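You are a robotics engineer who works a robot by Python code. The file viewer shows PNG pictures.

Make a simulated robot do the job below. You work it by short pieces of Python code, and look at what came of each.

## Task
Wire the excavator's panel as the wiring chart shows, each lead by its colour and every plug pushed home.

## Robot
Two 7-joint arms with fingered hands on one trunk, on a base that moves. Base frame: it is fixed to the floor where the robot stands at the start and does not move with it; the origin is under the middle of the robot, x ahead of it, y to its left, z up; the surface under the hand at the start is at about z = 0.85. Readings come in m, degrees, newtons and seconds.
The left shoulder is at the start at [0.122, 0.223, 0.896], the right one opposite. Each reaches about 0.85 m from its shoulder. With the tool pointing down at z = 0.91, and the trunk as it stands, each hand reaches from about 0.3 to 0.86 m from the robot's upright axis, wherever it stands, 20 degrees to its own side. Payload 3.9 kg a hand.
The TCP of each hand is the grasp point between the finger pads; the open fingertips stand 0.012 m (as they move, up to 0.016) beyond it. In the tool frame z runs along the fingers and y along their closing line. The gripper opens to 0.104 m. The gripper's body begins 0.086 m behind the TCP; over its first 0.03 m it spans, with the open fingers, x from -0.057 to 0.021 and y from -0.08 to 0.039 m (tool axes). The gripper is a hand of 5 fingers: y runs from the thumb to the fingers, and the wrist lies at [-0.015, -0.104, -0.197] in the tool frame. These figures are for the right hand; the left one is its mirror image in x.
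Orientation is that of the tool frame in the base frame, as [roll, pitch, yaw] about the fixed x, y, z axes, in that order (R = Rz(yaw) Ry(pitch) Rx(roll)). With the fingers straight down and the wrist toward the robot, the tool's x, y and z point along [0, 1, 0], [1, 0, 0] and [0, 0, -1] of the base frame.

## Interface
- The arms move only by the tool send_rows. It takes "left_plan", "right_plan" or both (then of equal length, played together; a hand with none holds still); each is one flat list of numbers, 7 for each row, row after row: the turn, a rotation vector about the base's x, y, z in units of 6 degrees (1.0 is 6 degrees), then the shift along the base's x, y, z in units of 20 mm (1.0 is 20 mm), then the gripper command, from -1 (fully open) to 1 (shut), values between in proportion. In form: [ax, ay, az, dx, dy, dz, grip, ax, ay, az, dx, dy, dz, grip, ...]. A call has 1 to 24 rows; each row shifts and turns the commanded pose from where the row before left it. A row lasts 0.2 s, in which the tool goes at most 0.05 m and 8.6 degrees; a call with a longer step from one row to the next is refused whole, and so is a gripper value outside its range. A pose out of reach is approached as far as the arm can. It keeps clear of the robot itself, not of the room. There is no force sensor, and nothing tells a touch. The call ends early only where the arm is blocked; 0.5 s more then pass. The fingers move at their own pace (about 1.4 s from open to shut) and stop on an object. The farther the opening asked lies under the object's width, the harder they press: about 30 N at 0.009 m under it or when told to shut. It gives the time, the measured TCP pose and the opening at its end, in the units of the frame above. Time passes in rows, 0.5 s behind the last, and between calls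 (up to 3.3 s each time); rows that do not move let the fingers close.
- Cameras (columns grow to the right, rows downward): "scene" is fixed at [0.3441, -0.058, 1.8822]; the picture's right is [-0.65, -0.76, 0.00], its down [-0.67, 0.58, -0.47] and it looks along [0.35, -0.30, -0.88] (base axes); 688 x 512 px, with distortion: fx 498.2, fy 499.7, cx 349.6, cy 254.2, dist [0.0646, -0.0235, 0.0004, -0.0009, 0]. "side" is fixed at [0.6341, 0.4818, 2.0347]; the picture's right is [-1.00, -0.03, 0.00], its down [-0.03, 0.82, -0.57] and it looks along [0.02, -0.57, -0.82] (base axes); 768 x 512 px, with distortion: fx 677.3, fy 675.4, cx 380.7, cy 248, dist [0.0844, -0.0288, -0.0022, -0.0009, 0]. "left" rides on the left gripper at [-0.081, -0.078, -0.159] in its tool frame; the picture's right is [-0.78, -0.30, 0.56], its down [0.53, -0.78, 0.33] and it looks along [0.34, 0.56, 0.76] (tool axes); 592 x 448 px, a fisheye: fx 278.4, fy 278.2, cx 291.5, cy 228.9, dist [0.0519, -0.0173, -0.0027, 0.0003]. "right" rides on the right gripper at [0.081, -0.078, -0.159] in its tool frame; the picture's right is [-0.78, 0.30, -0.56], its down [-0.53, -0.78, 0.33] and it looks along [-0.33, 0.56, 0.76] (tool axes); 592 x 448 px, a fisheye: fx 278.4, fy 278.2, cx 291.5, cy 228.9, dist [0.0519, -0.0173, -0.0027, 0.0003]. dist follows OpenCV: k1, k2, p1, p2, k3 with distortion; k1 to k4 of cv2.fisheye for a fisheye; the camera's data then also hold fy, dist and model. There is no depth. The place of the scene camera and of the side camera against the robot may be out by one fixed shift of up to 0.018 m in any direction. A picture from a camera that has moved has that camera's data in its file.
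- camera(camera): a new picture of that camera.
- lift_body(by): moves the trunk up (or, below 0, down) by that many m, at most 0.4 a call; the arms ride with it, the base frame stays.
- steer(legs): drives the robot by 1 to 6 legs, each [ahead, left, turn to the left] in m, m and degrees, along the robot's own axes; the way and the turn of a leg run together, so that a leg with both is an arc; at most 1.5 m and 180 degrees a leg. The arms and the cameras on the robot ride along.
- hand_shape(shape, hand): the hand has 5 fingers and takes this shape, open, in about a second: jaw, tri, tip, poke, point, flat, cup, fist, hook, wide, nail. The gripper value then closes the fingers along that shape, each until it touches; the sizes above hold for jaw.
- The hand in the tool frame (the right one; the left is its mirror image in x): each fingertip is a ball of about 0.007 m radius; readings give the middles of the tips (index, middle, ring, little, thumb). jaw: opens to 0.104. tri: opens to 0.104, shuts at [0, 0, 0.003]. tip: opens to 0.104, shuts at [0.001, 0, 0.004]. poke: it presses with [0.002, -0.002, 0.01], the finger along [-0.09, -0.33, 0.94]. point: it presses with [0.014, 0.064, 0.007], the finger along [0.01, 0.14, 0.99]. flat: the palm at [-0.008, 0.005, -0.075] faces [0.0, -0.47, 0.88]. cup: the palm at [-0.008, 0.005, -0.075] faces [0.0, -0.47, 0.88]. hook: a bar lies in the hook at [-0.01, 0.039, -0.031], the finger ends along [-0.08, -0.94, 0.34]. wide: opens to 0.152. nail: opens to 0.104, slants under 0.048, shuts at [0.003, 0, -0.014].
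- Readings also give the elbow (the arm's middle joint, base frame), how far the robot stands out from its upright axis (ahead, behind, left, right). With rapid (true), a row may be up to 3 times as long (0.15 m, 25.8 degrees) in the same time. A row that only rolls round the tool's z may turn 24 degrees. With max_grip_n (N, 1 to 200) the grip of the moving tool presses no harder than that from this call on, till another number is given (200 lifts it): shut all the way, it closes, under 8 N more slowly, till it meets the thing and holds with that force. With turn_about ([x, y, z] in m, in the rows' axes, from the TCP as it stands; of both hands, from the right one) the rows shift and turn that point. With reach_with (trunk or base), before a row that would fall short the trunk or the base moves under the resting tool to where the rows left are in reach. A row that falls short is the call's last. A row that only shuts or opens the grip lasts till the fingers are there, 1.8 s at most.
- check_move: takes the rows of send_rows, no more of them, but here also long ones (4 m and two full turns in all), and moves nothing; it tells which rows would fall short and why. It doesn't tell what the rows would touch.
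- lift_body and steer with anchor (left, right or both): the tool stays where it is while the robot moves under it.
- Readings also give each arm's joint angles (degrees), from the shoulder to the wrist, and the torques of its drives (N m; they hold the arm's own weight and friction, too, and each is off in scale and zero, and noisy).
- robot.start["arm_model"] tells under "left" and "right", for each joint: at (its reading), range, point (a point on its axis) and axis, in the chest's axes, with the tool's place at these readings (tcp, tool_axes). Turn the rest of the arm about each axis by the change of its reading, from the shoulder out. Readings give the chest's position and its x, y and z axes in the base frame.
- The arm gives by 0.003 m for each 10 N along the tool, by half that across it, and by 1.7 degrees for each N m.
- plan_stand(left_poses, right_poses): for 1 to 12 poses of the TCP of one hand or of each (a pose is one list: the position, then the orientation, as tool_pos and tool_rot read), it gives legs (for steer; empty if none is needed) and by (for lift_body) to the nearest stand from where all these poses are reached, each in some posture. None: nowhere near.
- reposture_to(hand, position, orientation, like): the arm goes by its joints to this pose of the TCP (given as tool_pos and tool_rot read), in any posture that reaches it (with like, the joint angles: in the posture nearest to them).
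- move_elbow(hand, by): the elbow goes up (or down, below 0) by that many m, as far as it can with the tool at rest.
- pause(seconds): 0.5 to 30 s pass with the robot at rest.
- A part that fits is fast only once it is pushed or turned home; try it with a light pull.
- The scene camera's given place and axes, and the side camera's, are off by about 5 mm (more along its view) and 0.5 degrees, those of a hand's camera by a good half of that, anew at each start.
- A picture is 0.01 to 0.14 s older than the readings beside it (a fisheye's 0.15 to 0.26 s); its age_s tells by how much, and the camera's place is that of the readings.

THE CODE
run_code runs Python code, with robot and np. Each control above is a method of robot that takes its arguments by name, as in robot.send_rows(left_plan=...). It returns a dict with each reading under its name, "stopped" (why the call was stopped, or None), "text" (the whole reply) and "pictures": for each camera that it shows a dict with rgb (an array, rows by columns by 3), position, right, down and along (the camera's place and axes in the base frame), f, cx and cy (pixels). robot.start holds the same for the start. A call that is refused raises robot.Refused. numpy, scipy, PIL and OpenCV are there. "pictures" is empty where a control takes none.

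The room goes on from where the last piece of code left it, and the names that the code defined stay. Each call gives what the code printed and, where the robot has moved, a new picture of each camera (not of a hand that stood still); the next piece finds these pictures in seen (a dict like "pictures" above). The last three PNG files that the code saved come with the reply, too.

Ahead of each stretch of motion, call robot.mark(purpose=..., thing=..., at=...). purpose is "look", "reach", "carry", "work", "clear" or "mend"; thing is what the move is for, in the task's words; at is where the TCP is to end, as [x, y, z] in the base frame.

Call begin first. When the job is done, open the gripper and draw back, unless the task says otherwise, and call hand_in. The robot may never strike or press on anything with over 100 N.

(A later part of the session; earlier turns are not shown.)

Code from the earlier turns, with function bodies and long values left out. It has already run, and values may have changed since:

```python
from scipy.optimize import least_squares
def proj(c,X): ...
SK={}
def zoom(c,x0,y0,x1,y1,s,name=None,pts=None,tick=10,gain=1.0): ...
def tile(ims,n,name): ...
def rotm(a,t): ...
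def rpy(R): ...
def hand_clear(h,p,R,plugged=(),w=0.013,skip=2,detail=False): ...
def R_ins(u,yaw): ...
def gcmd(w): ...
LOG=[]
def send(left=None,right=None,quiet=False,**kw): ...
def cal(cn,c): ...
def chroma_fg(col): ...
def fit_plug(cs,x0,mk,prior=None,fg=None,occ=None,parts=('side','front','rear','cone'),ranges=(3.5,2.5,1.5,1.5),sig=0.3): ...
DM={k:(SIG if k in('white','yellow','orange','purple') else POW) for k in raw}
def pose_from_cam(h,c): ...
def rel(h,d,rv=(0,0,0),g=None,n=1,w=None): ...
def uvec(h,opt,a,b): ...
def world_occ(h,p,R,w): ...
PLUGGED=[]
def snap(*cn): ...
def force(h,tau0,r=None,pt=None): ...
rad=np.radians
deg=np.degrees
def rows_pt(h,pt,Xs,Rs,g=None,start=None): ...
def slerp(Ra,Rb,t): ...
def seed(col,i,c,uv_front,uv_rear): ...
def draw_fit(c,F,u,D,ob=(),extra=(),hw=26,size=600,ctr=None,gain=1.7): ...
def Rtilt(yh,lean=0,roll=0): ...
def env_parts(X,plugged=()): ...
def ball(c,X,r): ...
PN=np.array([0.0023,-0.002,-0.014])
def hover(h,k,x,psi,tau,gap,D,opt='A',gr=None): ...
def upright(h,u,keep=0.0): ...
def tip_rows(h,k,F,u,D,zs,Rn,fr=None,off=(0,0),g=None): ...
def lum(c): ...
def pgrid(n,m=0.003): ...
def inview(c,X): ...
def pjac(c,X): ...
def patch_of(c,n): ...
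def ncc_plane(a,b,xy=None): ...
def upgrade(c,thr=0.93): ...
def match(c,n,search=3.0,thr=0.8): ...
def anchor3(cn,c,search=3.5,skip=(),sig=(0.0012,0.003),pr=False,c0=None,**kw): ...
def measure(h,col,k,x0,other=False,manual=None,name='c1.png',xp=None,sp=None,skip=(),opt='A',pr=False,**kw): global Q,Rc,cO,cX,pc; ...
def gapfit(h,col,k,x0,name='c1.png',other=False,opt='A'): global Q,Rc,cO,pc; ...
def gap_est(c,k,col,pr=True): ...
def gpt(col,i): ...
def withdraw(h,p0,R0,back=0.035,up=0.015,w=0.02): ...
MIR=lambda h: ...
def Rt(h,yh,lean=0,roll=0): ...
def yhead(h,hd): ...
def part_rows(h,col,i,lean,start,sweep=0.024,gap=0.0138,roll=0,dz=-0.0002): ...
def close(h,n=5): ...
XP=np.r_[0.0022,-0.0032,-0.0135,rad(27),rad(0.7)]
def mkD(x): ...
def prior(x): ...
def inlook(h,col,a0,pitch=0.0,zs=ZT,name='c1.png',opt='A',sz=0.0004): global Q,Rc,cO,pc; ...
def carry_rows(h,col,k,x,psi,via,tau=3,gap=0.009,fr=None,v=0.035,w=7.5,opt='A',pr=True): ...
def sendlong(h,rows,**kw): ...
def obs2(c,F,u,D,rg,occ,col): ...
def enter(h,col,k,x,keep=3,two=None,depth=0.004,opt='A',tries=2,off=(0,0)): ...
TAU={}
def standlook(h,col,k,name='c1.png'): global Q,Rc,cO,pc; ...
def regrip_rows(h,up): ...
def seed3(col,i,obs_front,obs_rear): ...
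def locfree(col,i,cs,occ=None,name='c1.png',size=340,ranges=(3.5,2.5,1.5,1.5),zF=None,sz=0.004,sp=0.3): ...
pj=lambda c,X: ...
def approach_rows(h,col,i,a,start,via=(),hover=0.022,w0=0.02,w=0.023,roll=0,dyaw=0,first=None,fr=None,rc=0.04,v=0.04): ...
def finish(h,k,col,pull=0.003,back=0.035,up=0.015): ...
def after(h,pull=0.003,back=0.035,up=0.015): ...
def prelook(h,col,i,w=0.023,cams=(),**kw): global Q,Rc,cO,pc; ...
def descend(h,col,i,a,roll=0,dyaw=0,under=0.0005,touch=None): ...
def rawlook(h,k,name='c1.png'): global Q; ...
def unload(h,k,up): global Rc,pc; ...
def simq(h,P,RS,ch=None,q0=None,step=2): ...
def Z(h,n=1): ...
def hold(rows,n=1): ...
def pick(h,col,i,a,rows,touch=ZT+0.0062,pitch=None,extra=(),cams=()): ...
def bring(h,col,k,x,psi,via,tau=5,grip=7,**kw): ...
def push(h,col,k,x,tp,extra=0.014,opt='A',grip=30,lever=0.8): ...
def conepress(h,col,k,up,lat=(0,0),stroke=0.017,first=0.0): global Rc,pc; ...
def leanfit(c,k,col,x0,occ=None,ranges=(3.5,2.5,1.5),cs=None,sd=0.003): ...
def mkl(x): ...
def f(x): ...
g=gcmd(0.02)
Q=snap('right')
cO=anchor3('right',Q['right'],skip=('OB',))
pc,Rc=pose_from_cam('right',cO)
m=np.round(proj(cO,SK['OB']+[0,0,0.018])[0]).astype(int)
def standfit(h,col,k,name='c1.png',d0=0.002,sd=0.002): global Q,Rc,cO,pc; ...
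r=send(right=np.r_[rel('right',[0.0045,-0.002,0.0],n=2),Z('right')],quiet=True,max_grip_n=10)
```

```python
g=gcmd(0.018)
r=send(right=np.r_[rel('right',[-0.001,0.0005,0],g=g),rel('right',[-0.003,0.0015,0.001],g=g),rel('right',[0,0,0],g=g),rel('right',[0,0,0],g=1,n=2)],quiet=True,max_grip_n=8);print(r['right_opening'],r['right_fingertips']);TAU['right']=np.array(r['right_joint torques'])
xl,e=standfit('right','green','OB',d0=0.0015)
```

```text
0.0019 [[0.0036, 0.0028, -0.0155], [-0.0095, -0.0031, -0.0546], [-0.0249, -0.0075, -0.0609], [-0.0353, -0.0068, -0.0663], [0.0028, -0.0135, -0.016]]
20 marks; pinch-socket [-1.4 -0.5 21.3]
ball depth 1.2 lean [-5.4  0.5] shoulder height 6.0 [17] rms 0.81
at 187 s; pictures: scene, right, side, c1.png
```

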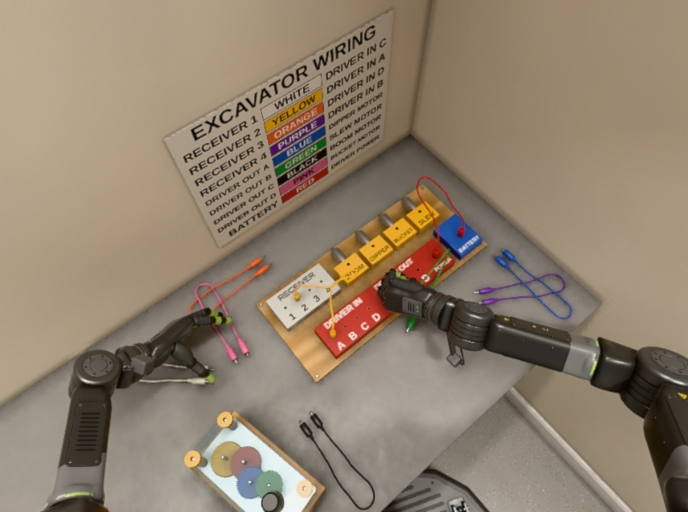

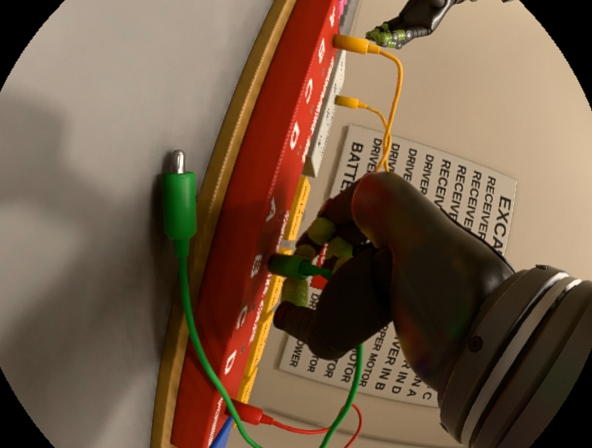

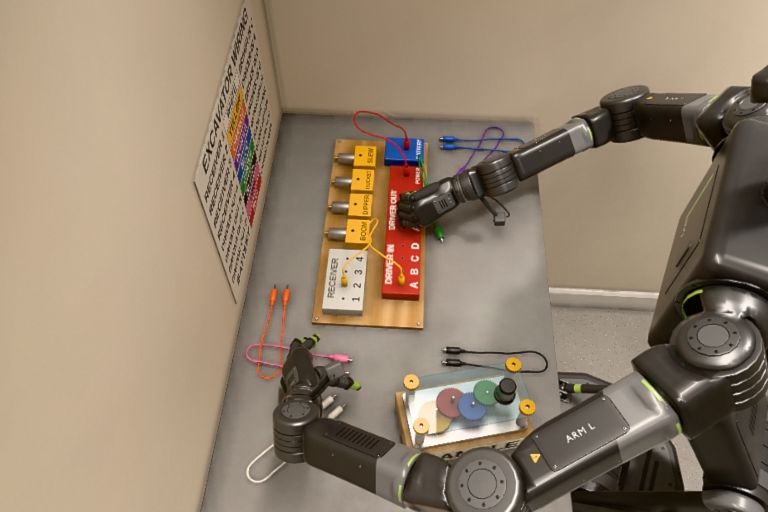

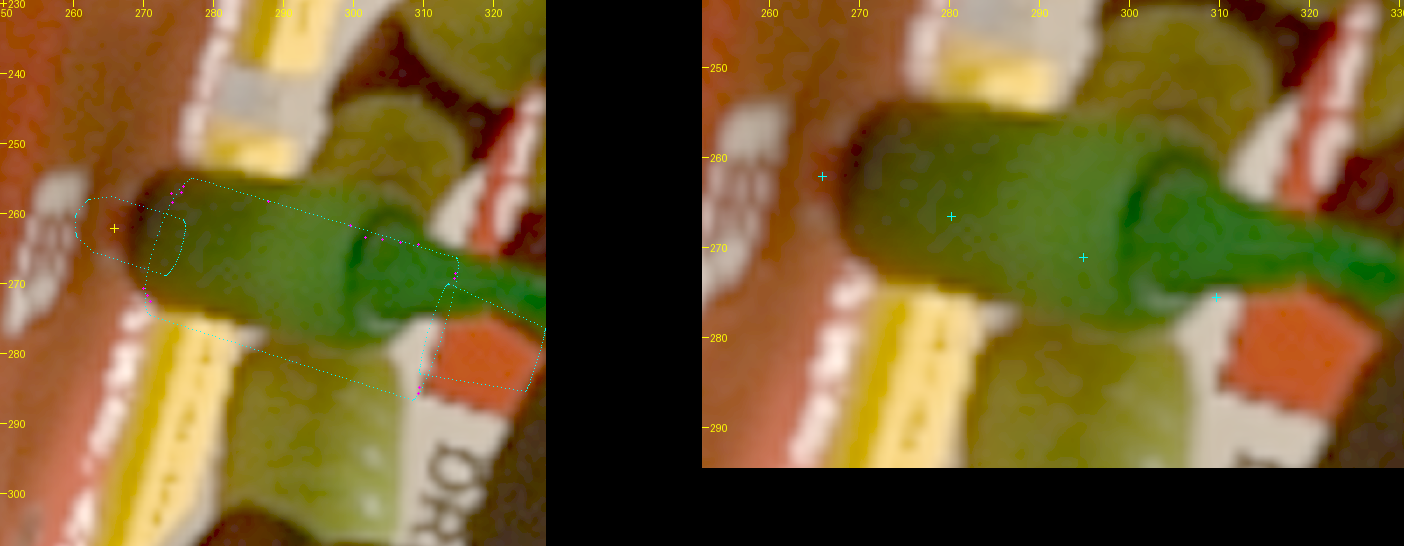

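```python
def leanman(c,k,col,rear,rim,front,x0=(0.0005,-0.45,0.1)):
    D=DM[col];v=(c['position']-SK[k])*[1,1,0];v/=np.linalg.norm(v)
    def mk(x):
        u=-np.array([x[1],x[2],1.]);u/=np.linalg.norm(u);return SK[k]+[0,0,-x[0]]-u*(D['Lp']-D['rp']),u
    def f(x):
        F,u=mk(x);n=v-u*(u@v);n/=np.linalg.norm(n)
        return np.r_[proj(c,F-u*D['L'])[0]-rear,proj(c,F-u*D['L']+n*D['R'])[0][0]-rim,proj(c,F+n*D['R'])[0][0]-front]
    s=least_squares(f,x0,x_scale=[0.001,.1,.1]);F,u=mk(s.x);print('depth %.1f'%(s.x[0]*1000),'lean',np.round(deg(np.arctan(s.x[1:])),1),np.round(s.fun,1),'G18',np.round((F-u*0.018-SK[k])*1000,1));return s.x,F,u
xl,F_,u_=leanman(cO,'OB','green',(305,268),299.3,267.5)
T=F_-u_*0.018;d=T-(pc+Rc@PN);print(d)
g=gcmd(0.021)
r=send(right=np.r_[rel('right',[0,0,0],g=g),rel('right',d,g=g,n=2),rel('right',[0,0,0],g=g)],quiet=True,max_grip_n=8)
Q=snap('right','left','scene');cO=anchor3('right',Q['right'],skip=('OB',));pc,Rc=pose_from_cam('right',cO);print(len(cO['obs']),(pc+Rc@PN-SK['OB'])*1000)
m=np.round(proj(cO,SK['OB']+[0,0,0.018])[0]).astype(int);a=zoom(cO,m[0]-36,m[1]-26,m[0]+44,m[1]+26,10,gain=2.4,pts=list(proj(cO,[SK['OB']+[0,0,z] for z in(0,.01,.02,.03,.04)])))
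cL=anchor3('left',Q['left'],2.5);m=np.round(proj(cL,SK['OB']+[0,0,0.018])[0]).astype(int);b=zoom(cL,m[0]-22,m[1]-22,m[0]+22,m[1]+22,12,gain=2.2,pts=list(proj(cL,[SK['OB']+[0,0,z] for z in(0,.01,.02,.03)])))
tile([a,b],2,'c1.png')
```

```text
depth -0.5 lean [-33.8  13.5] [ 0.9  0.1 -0.6 -0.4] G18 [-13.8   4.9  21.1]
[-0.0127  0.0042 -0.0004]
20 [-13.312    4.815   21.4586]
at 189 s; pictures: scene, right, side, c1.png
```

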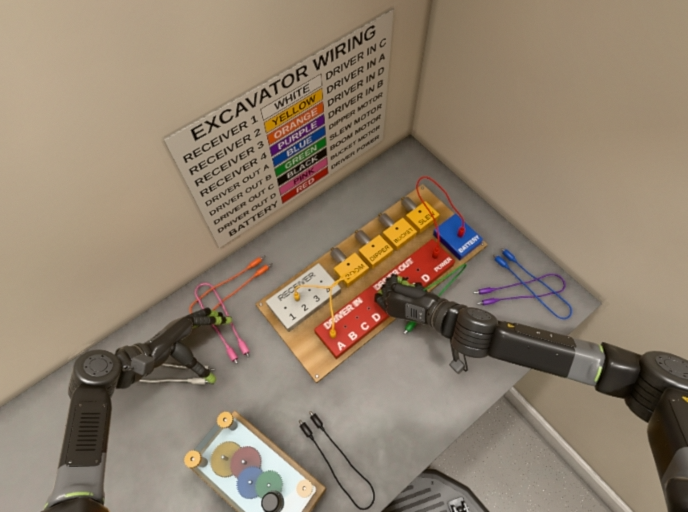

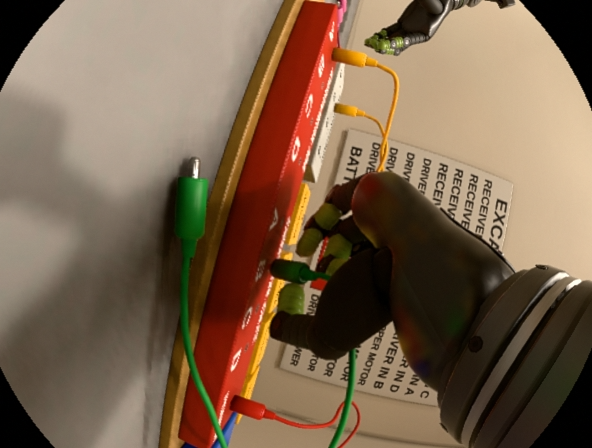

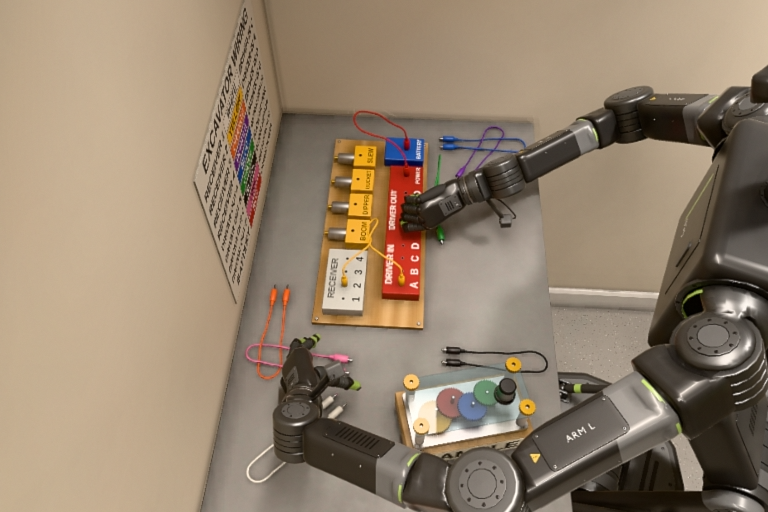

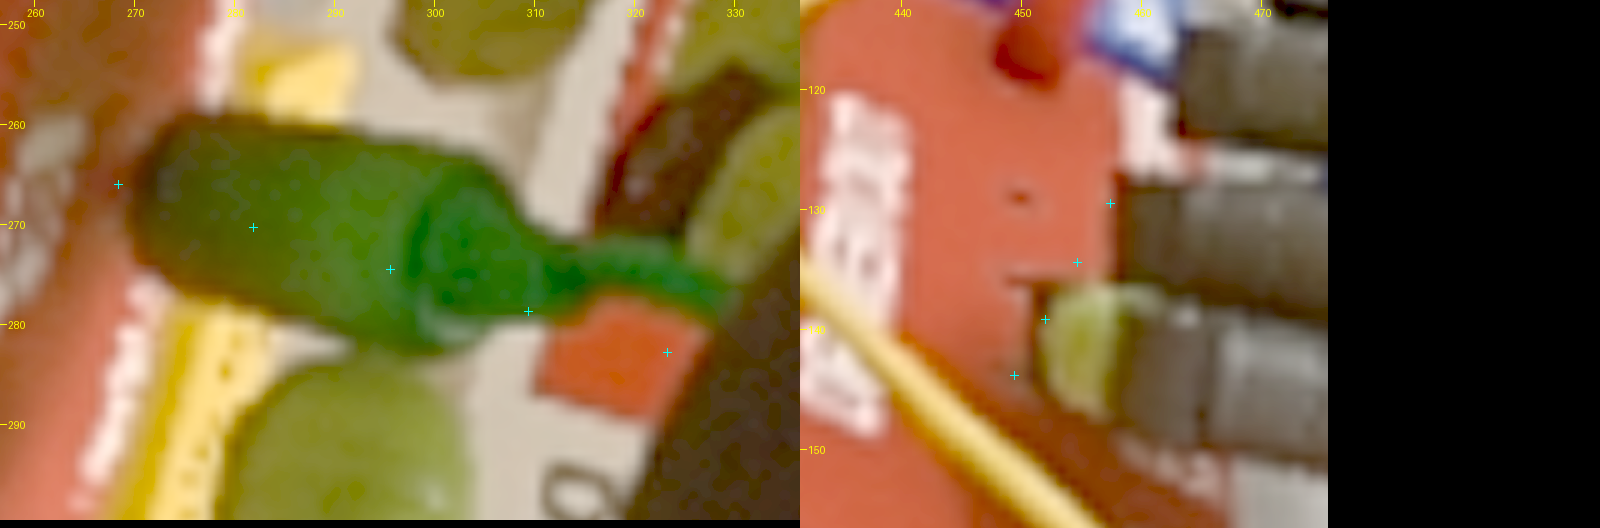

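```python
xl,F_,u_=leanman(cO,'OB','green',(302.5,273),297.3,270.0)
T=F_-u_*0.017;d=T-(pc+Rc@PN);print(d,Rc.T@u_)
r=send(right=np.r_[rel('right',d,n=1),Z('right'),rel('right',[0,0,0],g=1,n=2)],quiet=True,max_grip_n=6);print(r['right_opening'],r['right_fingertips'])
Q=snap('right');cO=anchor3('right',Q['right'],skip=('OB',));pc,Rc=pose_from_cam('right',cO);print(len(cO['obs']),(pc+Rc@PN-SK['OB'])*1000)
m=np.round(proj(cO,SK['OB']+[0,0,0.018])[0]).astype(int);zoom(cO,m[0]-36,m[1]-26,m[0]+44,m[1]+26,10,'c1.png',gain=2.4,pts=list(proj(cO,[SK['OB']+[0,0,z] for z in(0,.01,.02,.03,.04)])))
```

```text
depth -1.3 lean [-39.2  13. ] [ 1.4  0.1 -0.9 -0.5] G18 [-15.7   4.5  20.6]
[-0.0018 -0.0005 -0.0016] [0.3041 0.216  0.9278]
0.0093 [[0.0038, 0.0113, -0.0142], [-0.0083, -0.0037, -0.0531], [-0.0237, -0.0073, -0.0606], [-0.0357, -0.0071, -0.0658], [0.0027, -0.014, -0.0157]]
20 [-15.1452   6.0368  19.9818]
at 191 s; pictures: scene, right, side, c1.png
```

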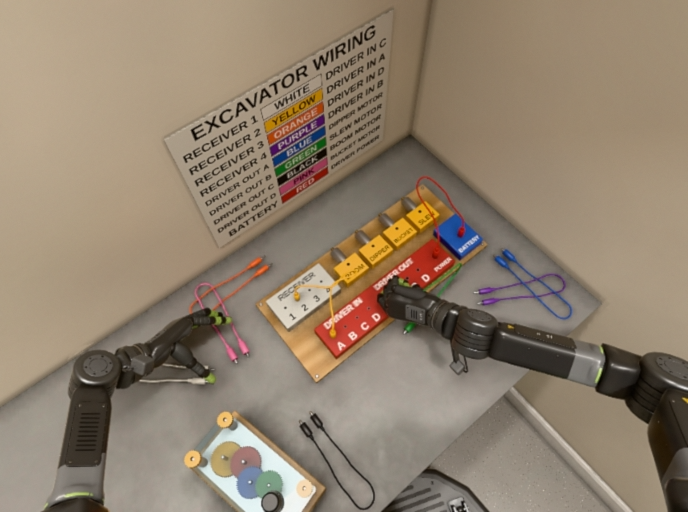

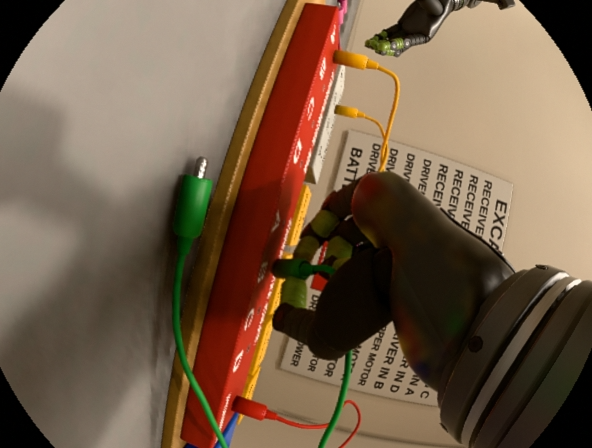

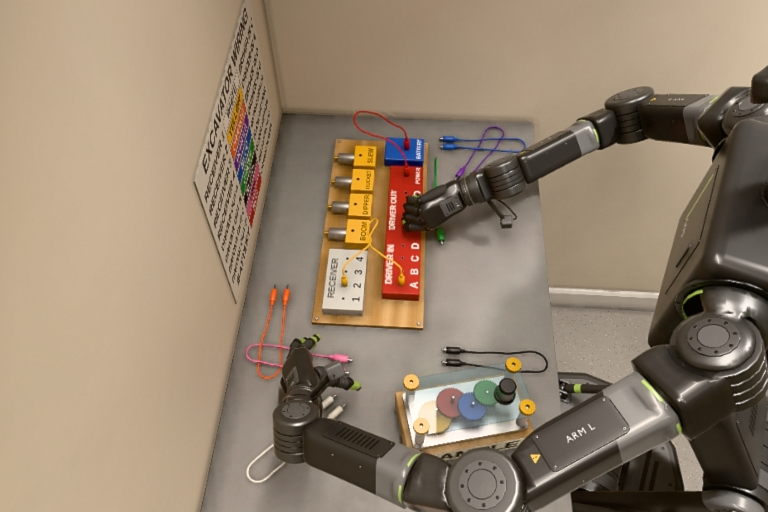

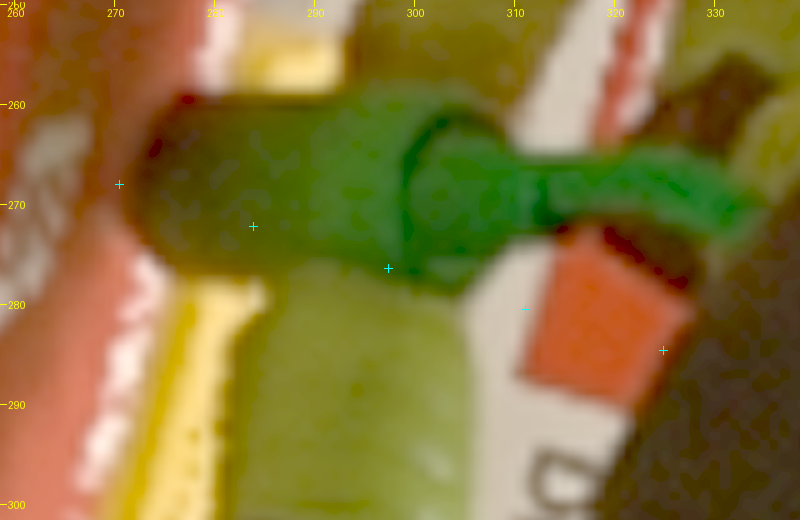

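```python
XG=np.array([0.0022,-0.0027,-0.0138]);e=pc+Rc@XG-SK['OB'];dl=np.r_[e[:2],0];L0=np.linalg.norm(dl);dl/=L0;print(e,L0)
Rn=Rc@rotm(np.array([0,1.,0]),rad(13));print(rpy(Rc),rpy(Rn))
Xs=[SK['OB']+dl*l+[0,0,z] for l,z in((0.0135,0.0208),(0.009,0.0224),(0.004,0.023),(0.0,0.0228))]
rows,P,RS=rows_pt('right',XG,Xs,list(slerp(Rc,Rn,[.2,.5,.8,1])),start=(pc,Rc))
r=send(right=hold(rows),max_grip_n=7);TAU['right']=np.array(r['right_joint torques'])
xl,e=standfit('right','green','OB',d0=0.0015)
```

```text
[-0.0154  0.0053  0.02  ] 0.016262208482479383
[-179.2702   56.9472  145.8253] [-179.4472   43.948   145.5973]
t 193.0 stopped: None chest [0.1074, -0.0891, 1.2565] base [0.1294, -0.1003, -22.7]
right [0.6248, -0.4078, 0.9027] [-179.3, 44.1, 145.6] open 0.0003 
   q [52.9, 36.1, -73.6, 92.7, 32.1, -34.6, -23.7] elbow [0.1966, -0.5609, 1.092] 
   tips [0.0036, 0.0038, -0.0131] [0.0031, -0.0078, -0.0152] tau [17.38, 1.17, 4.59, 3.23, -0.23, 1.13, -0.04]
29 marks; pinch-socket [-0.8 -2.  23.1]
ball depth 1.7 lean [-2.1 -3. ] shoulder height 5.5 [18] rms 1.04
at 193 s; pictures: scene, right, side, c1.png
```

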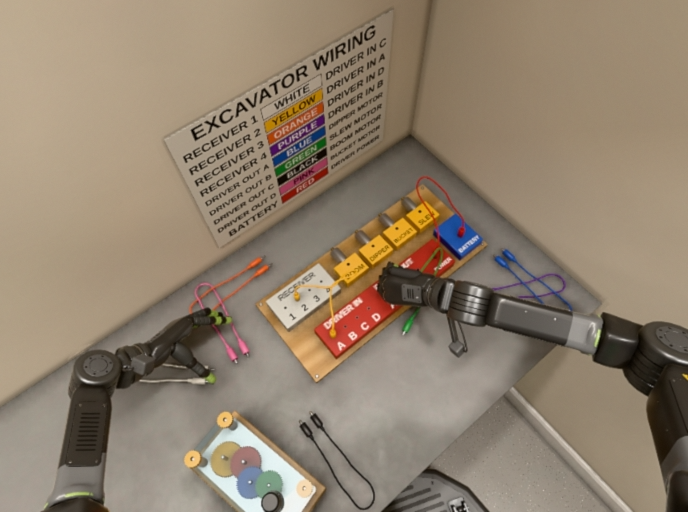

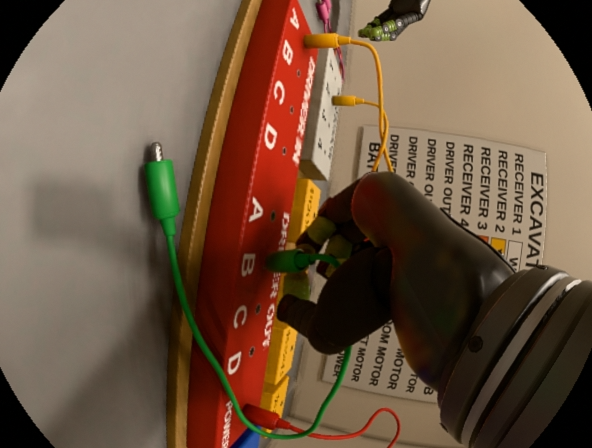

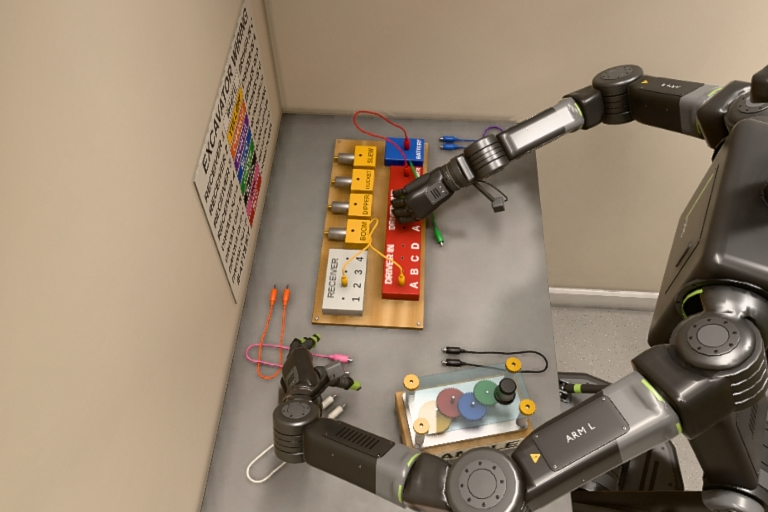

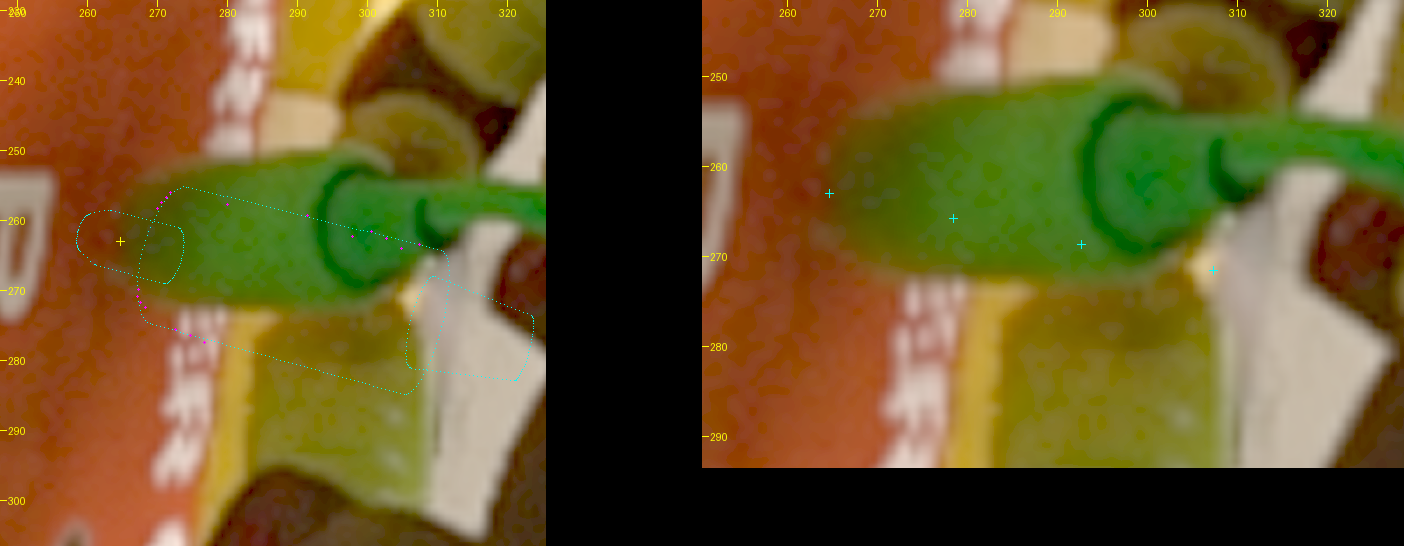

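```python
xl,F_,u_=leanman(cO,'OB','green',(298.7,260.3),292.4,264.5)
u_=-np.array([-np.tan(rad(37)),np.tan(rad(15)),1]);u_/=np.linalg.norm(u_);T=SK['OB']+[0,0,0.001]-u_*(0.00725+0.017);az=deg(np.arctan2(-u_[1],-u_[0]));print(az,(T-SK['OB'])*1000)
Rn=R_ins(uvec('right','A',rad(38),0),az-90);X=pc+Rc@PN;g=gcmd(0.022)
rows,P,RS=rows_pt('right',PN,[X+(T-X)*t+[0,0,z] for t,z in((.35,.002),(.75,.002),(1,0))],list(slerp(Rc,Rn,[.35,.75,1])),start=(pc,Rc),g=g);print(Rn.T@u_,hand_clear('right',P[-1],Rn,PLUGGED,0.022,2,True))
robot.mark(purpose='mend',thing='green plug leaning in DRIVER OUT B: take it by the body again',at=list(map(float,P[-1])))
r=send(right=np.r_[rel('right',[0,0,0],g=g),hold(rows)],max_grip_n=8)
Q=snap('right');cO=anchor3('right',Q['right'],skip=('OB',));pc,Rc=pose_from_cam('right',cO);print(len(cO['obs']),(pc+Rc@PN-SK['OB'])*1000)
m=np.round(proj(cO,SK['OB']+[0,0,0.018])[0]).astype(int);zoom(cO,m[0]-36,m[1]-26,m[0]+48,m[1]+26,12,'c1.png',gain=2.4,pts=list(proj(cO,[SK['OB']+[0,0,z] for z in(0,.01,.02,.03,.04)])),tick=5)
```

```text
depth -0.5 lean [-29.2  15.7] [ 1.3 -0.  -0.9 -0.4] G18 [-12.   6.  22.]
160.42560088072258 [-14.2709   5.0745  19.9381]
[0.2309 0.     0.973 ] {'blocks': (15.8, 6)}
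t 195.2 stopped: None chest [0.1074, -0.0892, 1.2565] base [0.1294, -0.1003, -22.7]
right [0.6124, -0.399, 0.9013] [-180.0, 52.1, 160.5] open 0.0219 
   q [57.9, 41.8, -84.9, 93.0, 42.4, -15.6, -39.9] elbow [0.1795, -0.5844, 1.1208] 
   tips [0.0014, 0.0181, -0.014] [0.0019, -0.0196, -0.0151] tau [16.94, 1.77, 4.98, 2.97, 0.0, 1.11, 0.1]
21 [-14.1101   4.9017  20.073 ]
at 195 s; pictures: scene, right, side, c1.png
```

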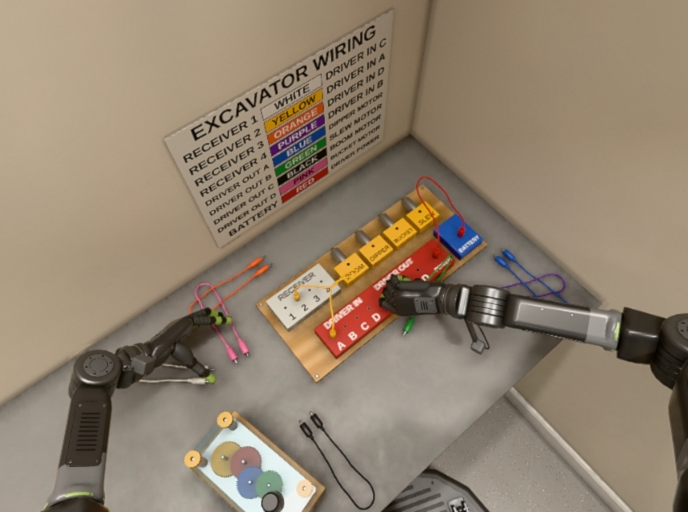

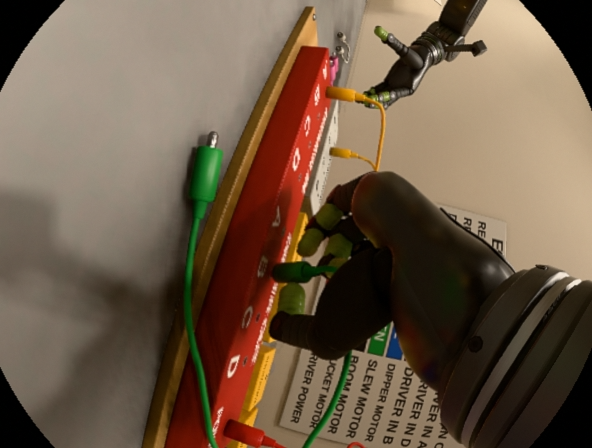

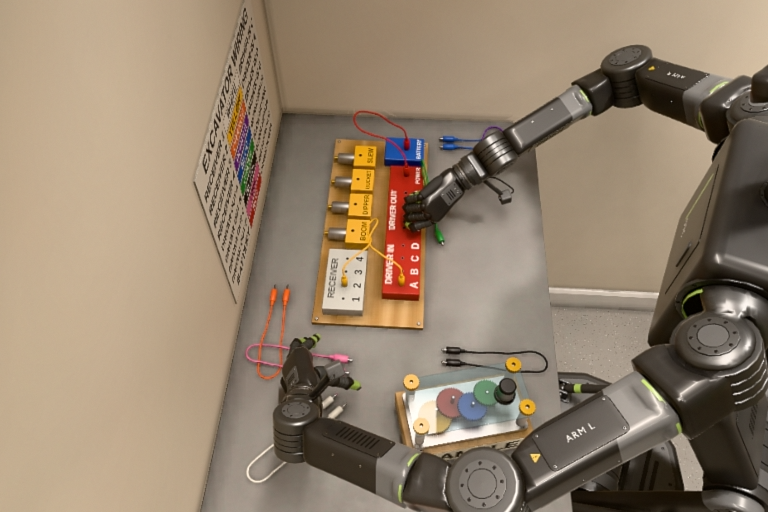

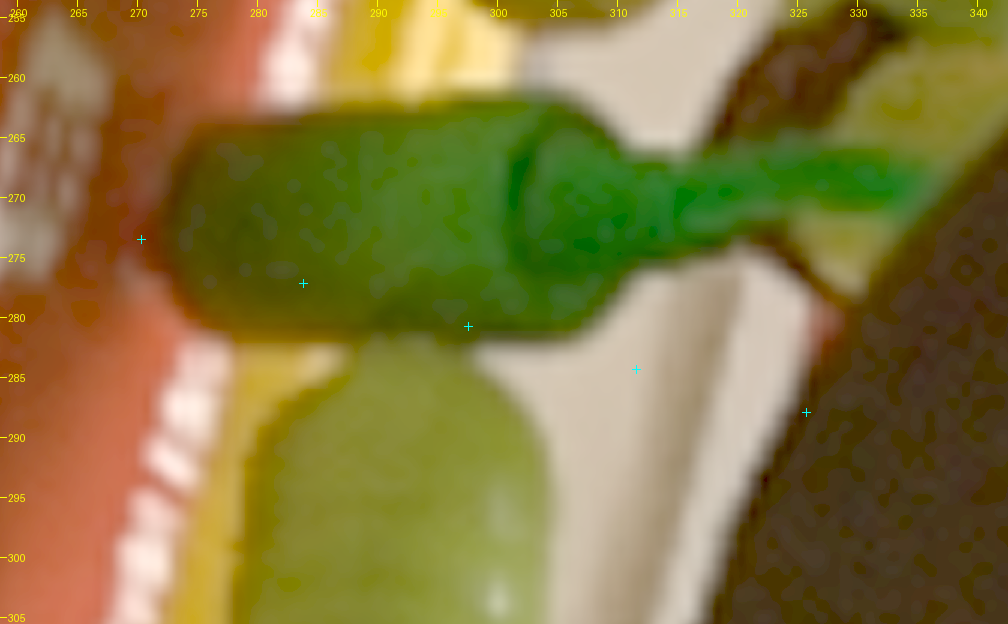

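```python
xl,F_,u_=leanman(cO,'OB','green',(305.5,271.5),300.6,272.3)
D=DM['green']
def mk(x):
    u=-np.array([x[1],x[2],1.]);u/=np.linalg.norm(u);return SK['OB']+[x[3],x[4],-x[0]]-u*(D['Lp']-D['rp']),u,D
x0=np.r_[xl,0,0];x_,OB,s=fit_plug([cO],x0,mk,prior=lambda x:np.r_[(x[0]-0.0)/0.001,x[3:]/0.0005],fg=chroma_fg('green'),occ=world_occ('right',pc,Rc,0.022),ranges=(2,1.5,1.2))
F_,u_,_=mk(x_);print(x_[0]*1000,deg(np.arctan(x_[1:3])),x_[3:]*1000,'G17',(F_-u_*0.017-SK['OB'])*1000,'tool axis',Rc.T@u_,'G17 in tool',Rc.T@(F_-u_*0.017-pc))
draw_fit(cO,F_,u_,D,[o+('b',) if len(o)==4 else o for o in []],[SK['OB']],hw=24,ctr=SK['OB']+[0,0,0.016],size=720,gain=2.4).save('c1.png')
```

```text
depth -1.5 lean [-37.9  11.8] [ 1.6 -0.  -1.  -0.6] G18 [-15.3   4.1  21.1]
8.524136083834627e-05 [-30.3651  11.0887] [-0.0403  0.3769] G17 [-12.1273   4.4202  20.6305] tool axis [0.3494 0.0064 0.937 ] G17 in tool [ 0.0006 -0.0018 -0.0127]
at 195 s; pictures: c1.png
```

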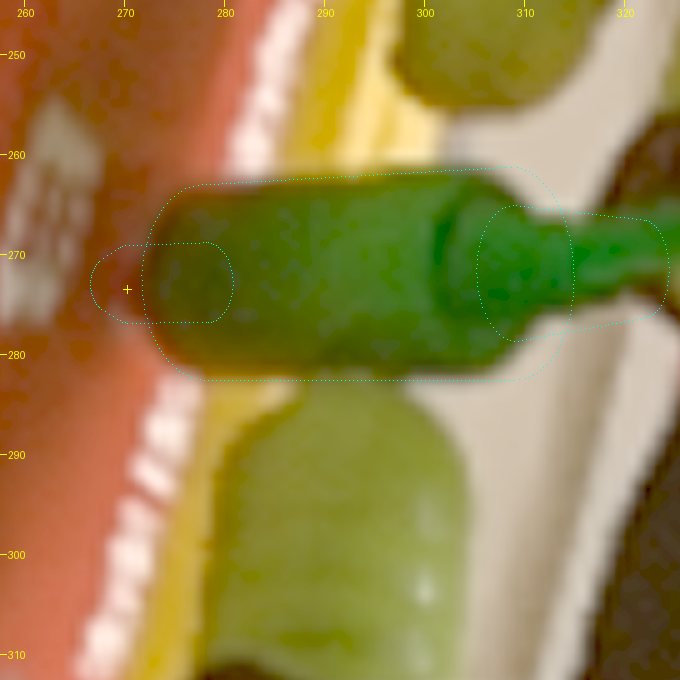

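```python
r=send(right=np.r_[rel('right',[0.0008,-0.0003,0.0003]),rel('right',[0,0,0],g=1,n=2),Z('right')],quiet=True,max_grip_n=6);print(r['right_opening'],r['right_fingertips'])
Q=snap('right');cO=anchor3('right',Q['right'],skip=('OB',));pc,Rc=pose_from_cam('right',cO);e=pc+Rc@XG-SK['OB'];print(len(cO['obs']),e*1000)
m=np.round(proj(cO,SK['OB']+[0,0,0.018])[0]).astype(int);a=zoom(cO,m[0]-36,m[1]-26,m[0]+44,m[1]+26,9,gain=2.4)
if r['right_opening']>0.007:
    B=SK['OB']+[0,0,0.0002];w_=-(pc+Rc@XG-B);w_/=np.linalg.norm(w_);uT=Rc.T@w_;print('axis in tool',uT,deg(np.arcsin(-w_[2])))
    Rn=upright('right',uT,0);Bt=Rc.T@(B-pc);fr=[.1,.3,.5,.7,.88,1]
    rows,P,RS=rows_pt('right',Bt,[B-[0,0,0.0012*f] for f in fr],list(slerp(Rc,Rn,fr)),start=(pc,Rc));simq('right',P,RS,step=5)
    r=send(right=hold(rows),max_grip_n=7);TAU['right']=np.array(r['right_joint torques'])
    Q=snap('right','side','left');cO=anchor3('right',Q['right'],skip=('OB',));pc,Rc=pose_from_cam('right',cO);print(len(cO['obs']),(pc+Rc@XG-SK['OB'])*1000)
    ims=[a]
    for c,hh in((cO,34),(anchor3('left',Q['left'],2.5),18),(cal('side',Q['side']),14)):
        m=np.round(proj(c,SK['OB']+[0,0,0.016])[0]).astype(int);ims.append(zoom(c,m[0]-hh,m[1]-hh,m[0]+hh,m[1]+hh,int(260/hh),gain=2.2,pts=list(proj(c,[SK['OB']+[0,0,z] for z in(0,.01,.02,.03,.04)]))))
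    tile(ims,2,'c1.png')
else: a.save('c1.png')
```

```text
0.0216 [[0.0037, 0.0179, -0.0147], [-0.0083, -0.004, -0.0468], [-0.0251, -0.0068, -0.0565], [-0.0363, -0.0083, -0.0615], [0.0019, -0.0196, -0.0151]]
21 [-13.9291   4.8844  19.7602]
axis in tool [ 0.2602 -0.      0.9656] 52.9608011285573
0 [ 63  41 -89  91  53 -16 -44] m 53 dq 11
5 [ 70  29 -85  66 106 -49 -75] m 52 dq 5
t 199.3 stopped: None chest [0.1067, -0.0894, 1.2582] base [0.1294, -0.1003, -22.7]
right [0.6215, -0.4023, 0.8975] [-180.0, 14.9, 160.8] open 0.0218 
   q [76.3, 28.7, -97.1, 65.9, 116.6, -43.5, -77.5] elbow [0.2696, -0.551, 1.1851] 
   tips [0.0037, 0.0179, -0.0147] [0.0019, -0.0196, -0.0151] tau [20.21, 0.73, 4.78, -0.02, 0.76, 0.39, -0.1]
21 [-0.4225  0.9321 22.3449]
at 199 s; pictures: scene, right, side, c1.png
```

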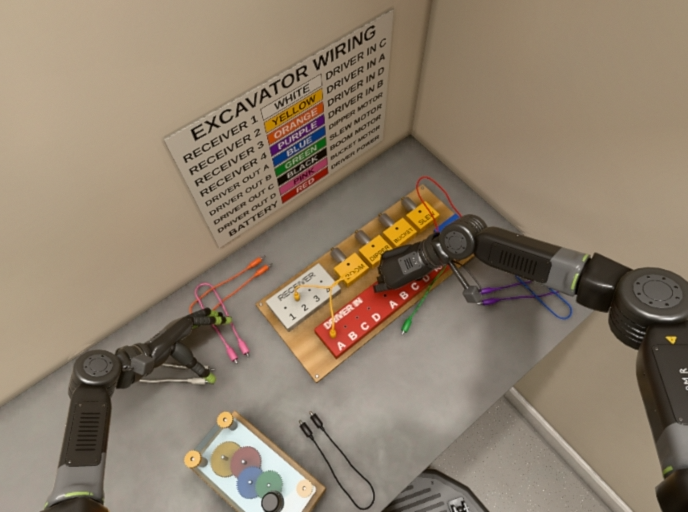

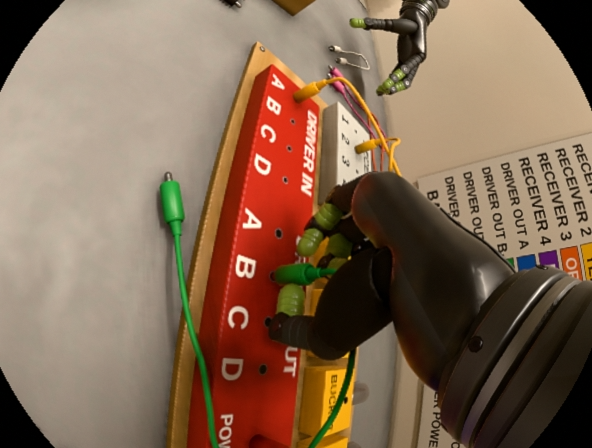

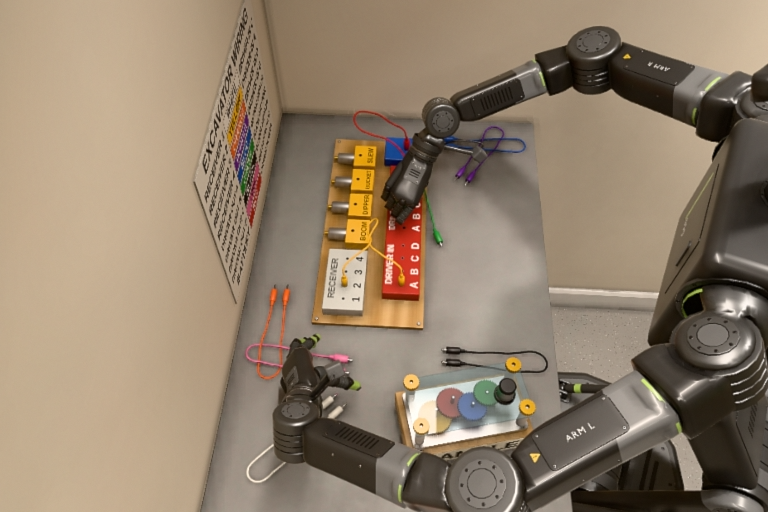

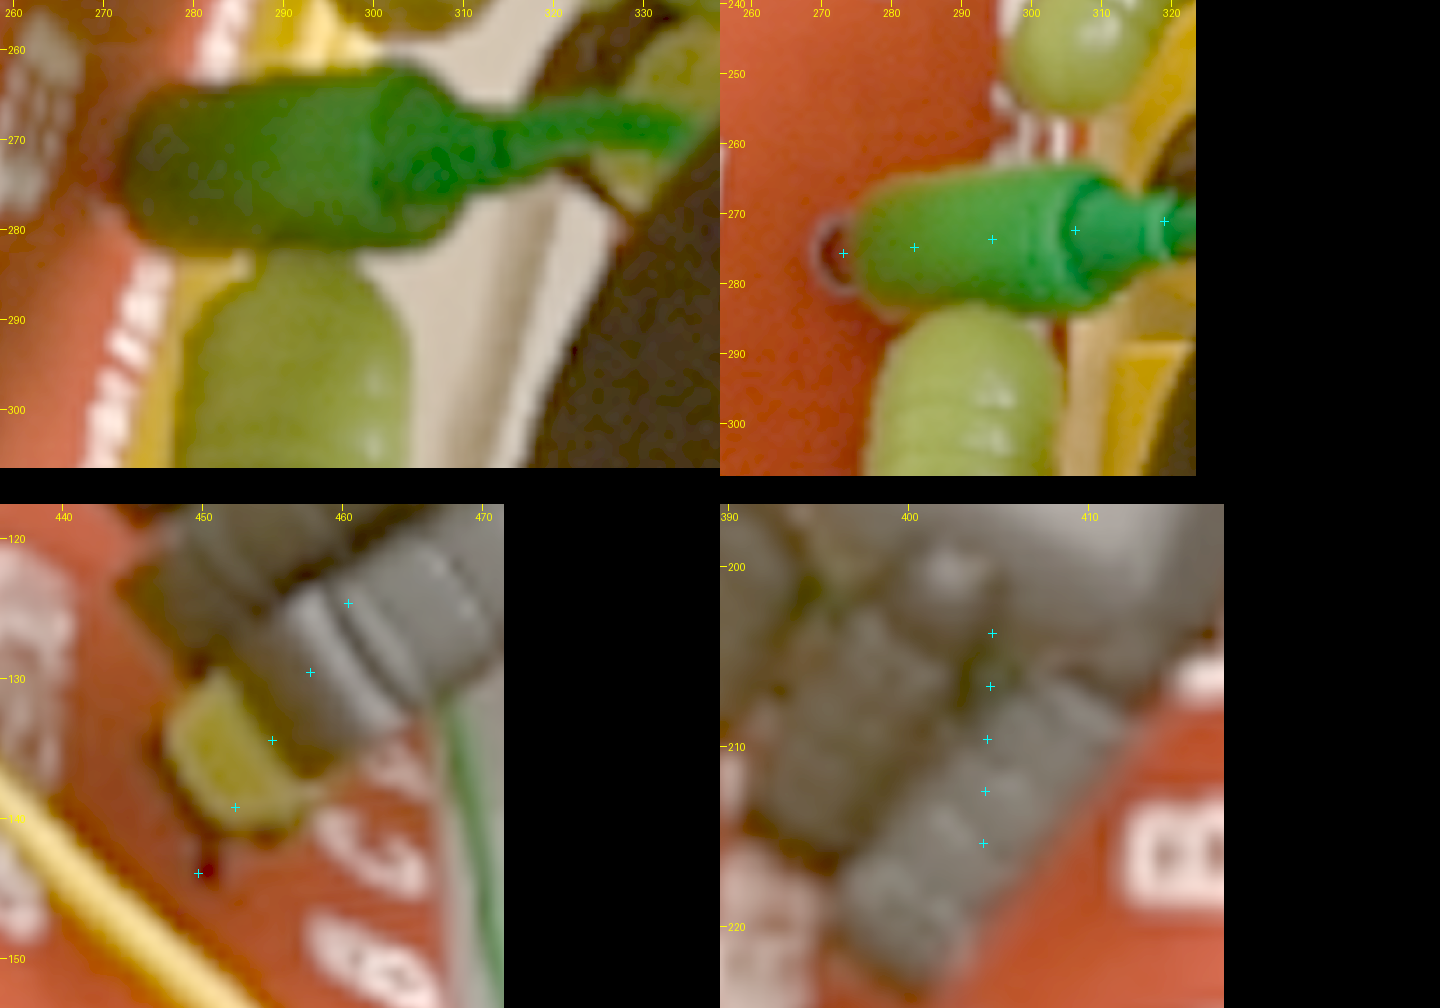

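```python
r=send(right=np.r_[rel('right',[-0.001,-0.001,0.0005]),rel('right',[0,0,0],g=1,n=3)],quiet=True,max_grip_n=7);print(r['right_opening'],r['right_fingertips']);TAU['right']=np.array(r['right_joint torques'])
xl,e=standfit('right','green','OB',d0=0.001,sd=0.001)
```

```text
0.0081 [[0.0021, 0.011, -0.0125], [-0.0081, -0.004, -0.0551], [-0.0247, -0.0069, -0.0618], [-0.0367, -0.0075, -0.0676], [0.0025, -0.0126, -0.0149]]
23 marks; pinch-socket [-2.  -1.6 23.1]
ball depth -1.7 lean [-7.1 -2.8] shoulder height 8.9 [27] rms 1.25
at 201 s; pictures: scene, right, side, c1.png
```

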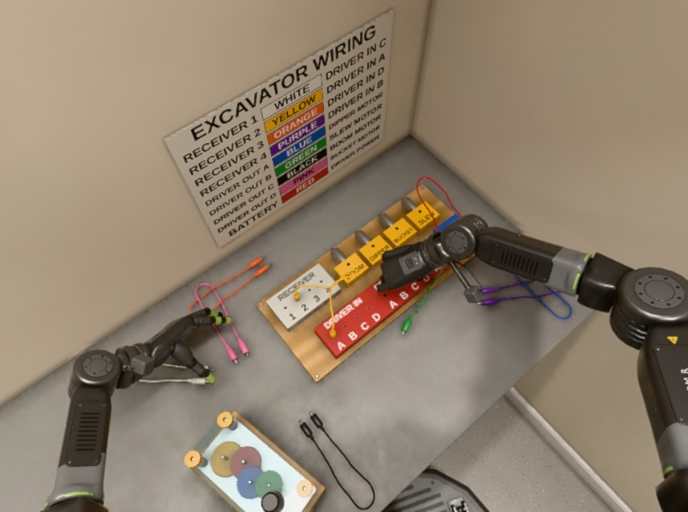

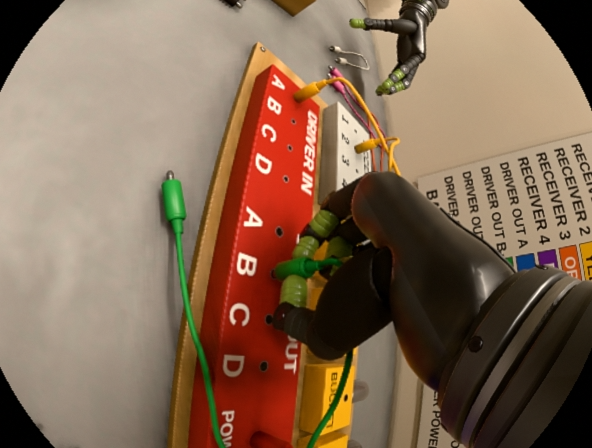

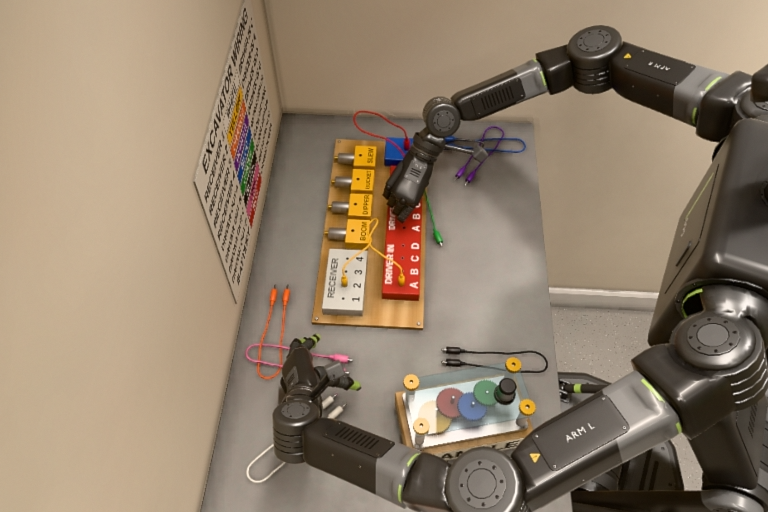

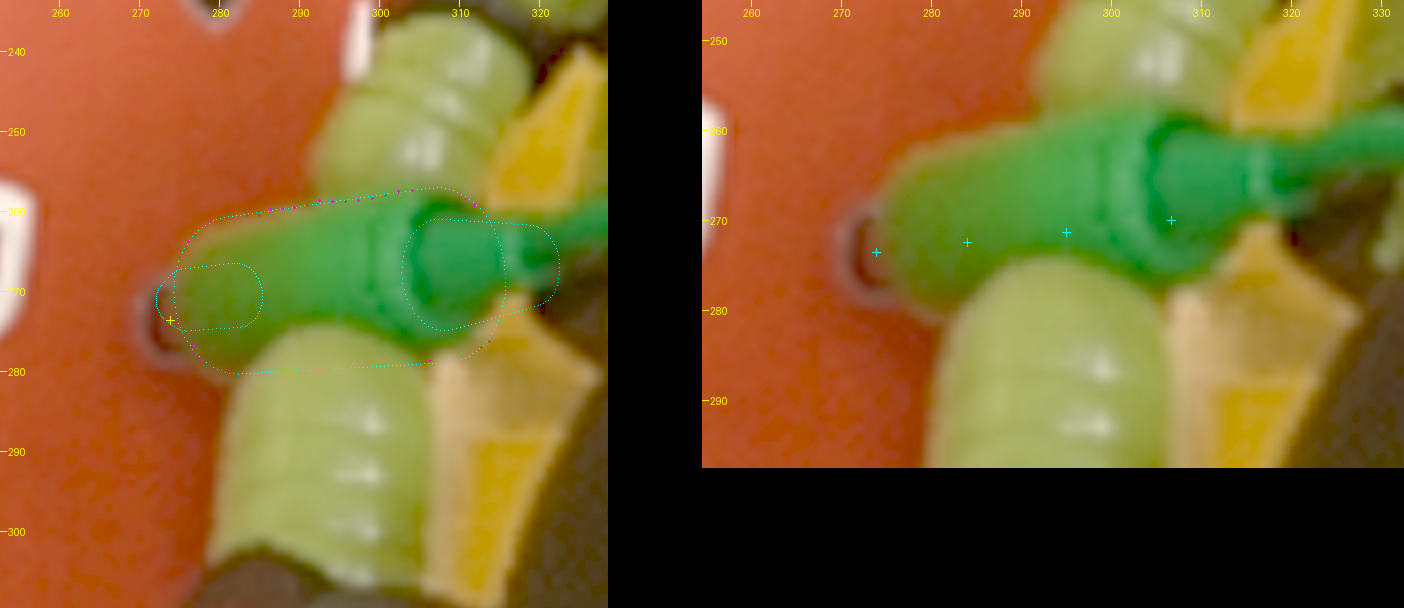

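```python
robot.mark(purpose='work',thing='green plug: push home in DRIVER OUT B',at=list(map(float,pc-[0,0,0.007])))
rows=np.r_[rel('right',[0.001,-0.0013,-0.0015]),rel('right',[-0.0003,-0.0004,-0.0135],n=3),Z('right',2)]
r=send(right=rows,max_grip_n=26);print(force('right',TAU['right']))
Q=snap('right');cO=anchor3('right',Q['right'],skip=('OB',));pc,Rc=pose_from_cam('right',cO);print(len(cO['obs']),(pc+Rc@XG-SK['OB'])*1000)
draw_fit(cO,SK['OB'],np.array([0,0,-1.]),DM['green'],[],[SK['OB']],hw=24,ctr=SK['OB']+[0,0,0.012],size=640,gain=1.8).save('c1.png')
```

```text
t 202.5 stopped: None chest [0.1068, -0.0882, 1.2581] base [0.1294, -0.1003, -22.7]
right [0.6223, -0.4033, 0.8885] [179.9, 15.0, 160.6] open 0.0076 
   q [74.8, 28.0, -95.9, 63.9, 116.8, -43.8, -79.4] elbow [0.269, -0.5466, 1.1803] 
   tips [0.0021, 0.011, -0.0125] [0.0024, -0.0119, -0.016] tau [16.06, 2.27, 1.69, -1.06, -0.63, -0.1, -0.11]
(array([-0.5,  0.9,  8.3]), array([-0.23, -0.28,  0.36, -0.04, -0.38, -0.14, -0.06]))
22 [ 0.7394 -1.4304 13.6649]
at 203 s; pictures: scene, right, side, c1.png
```

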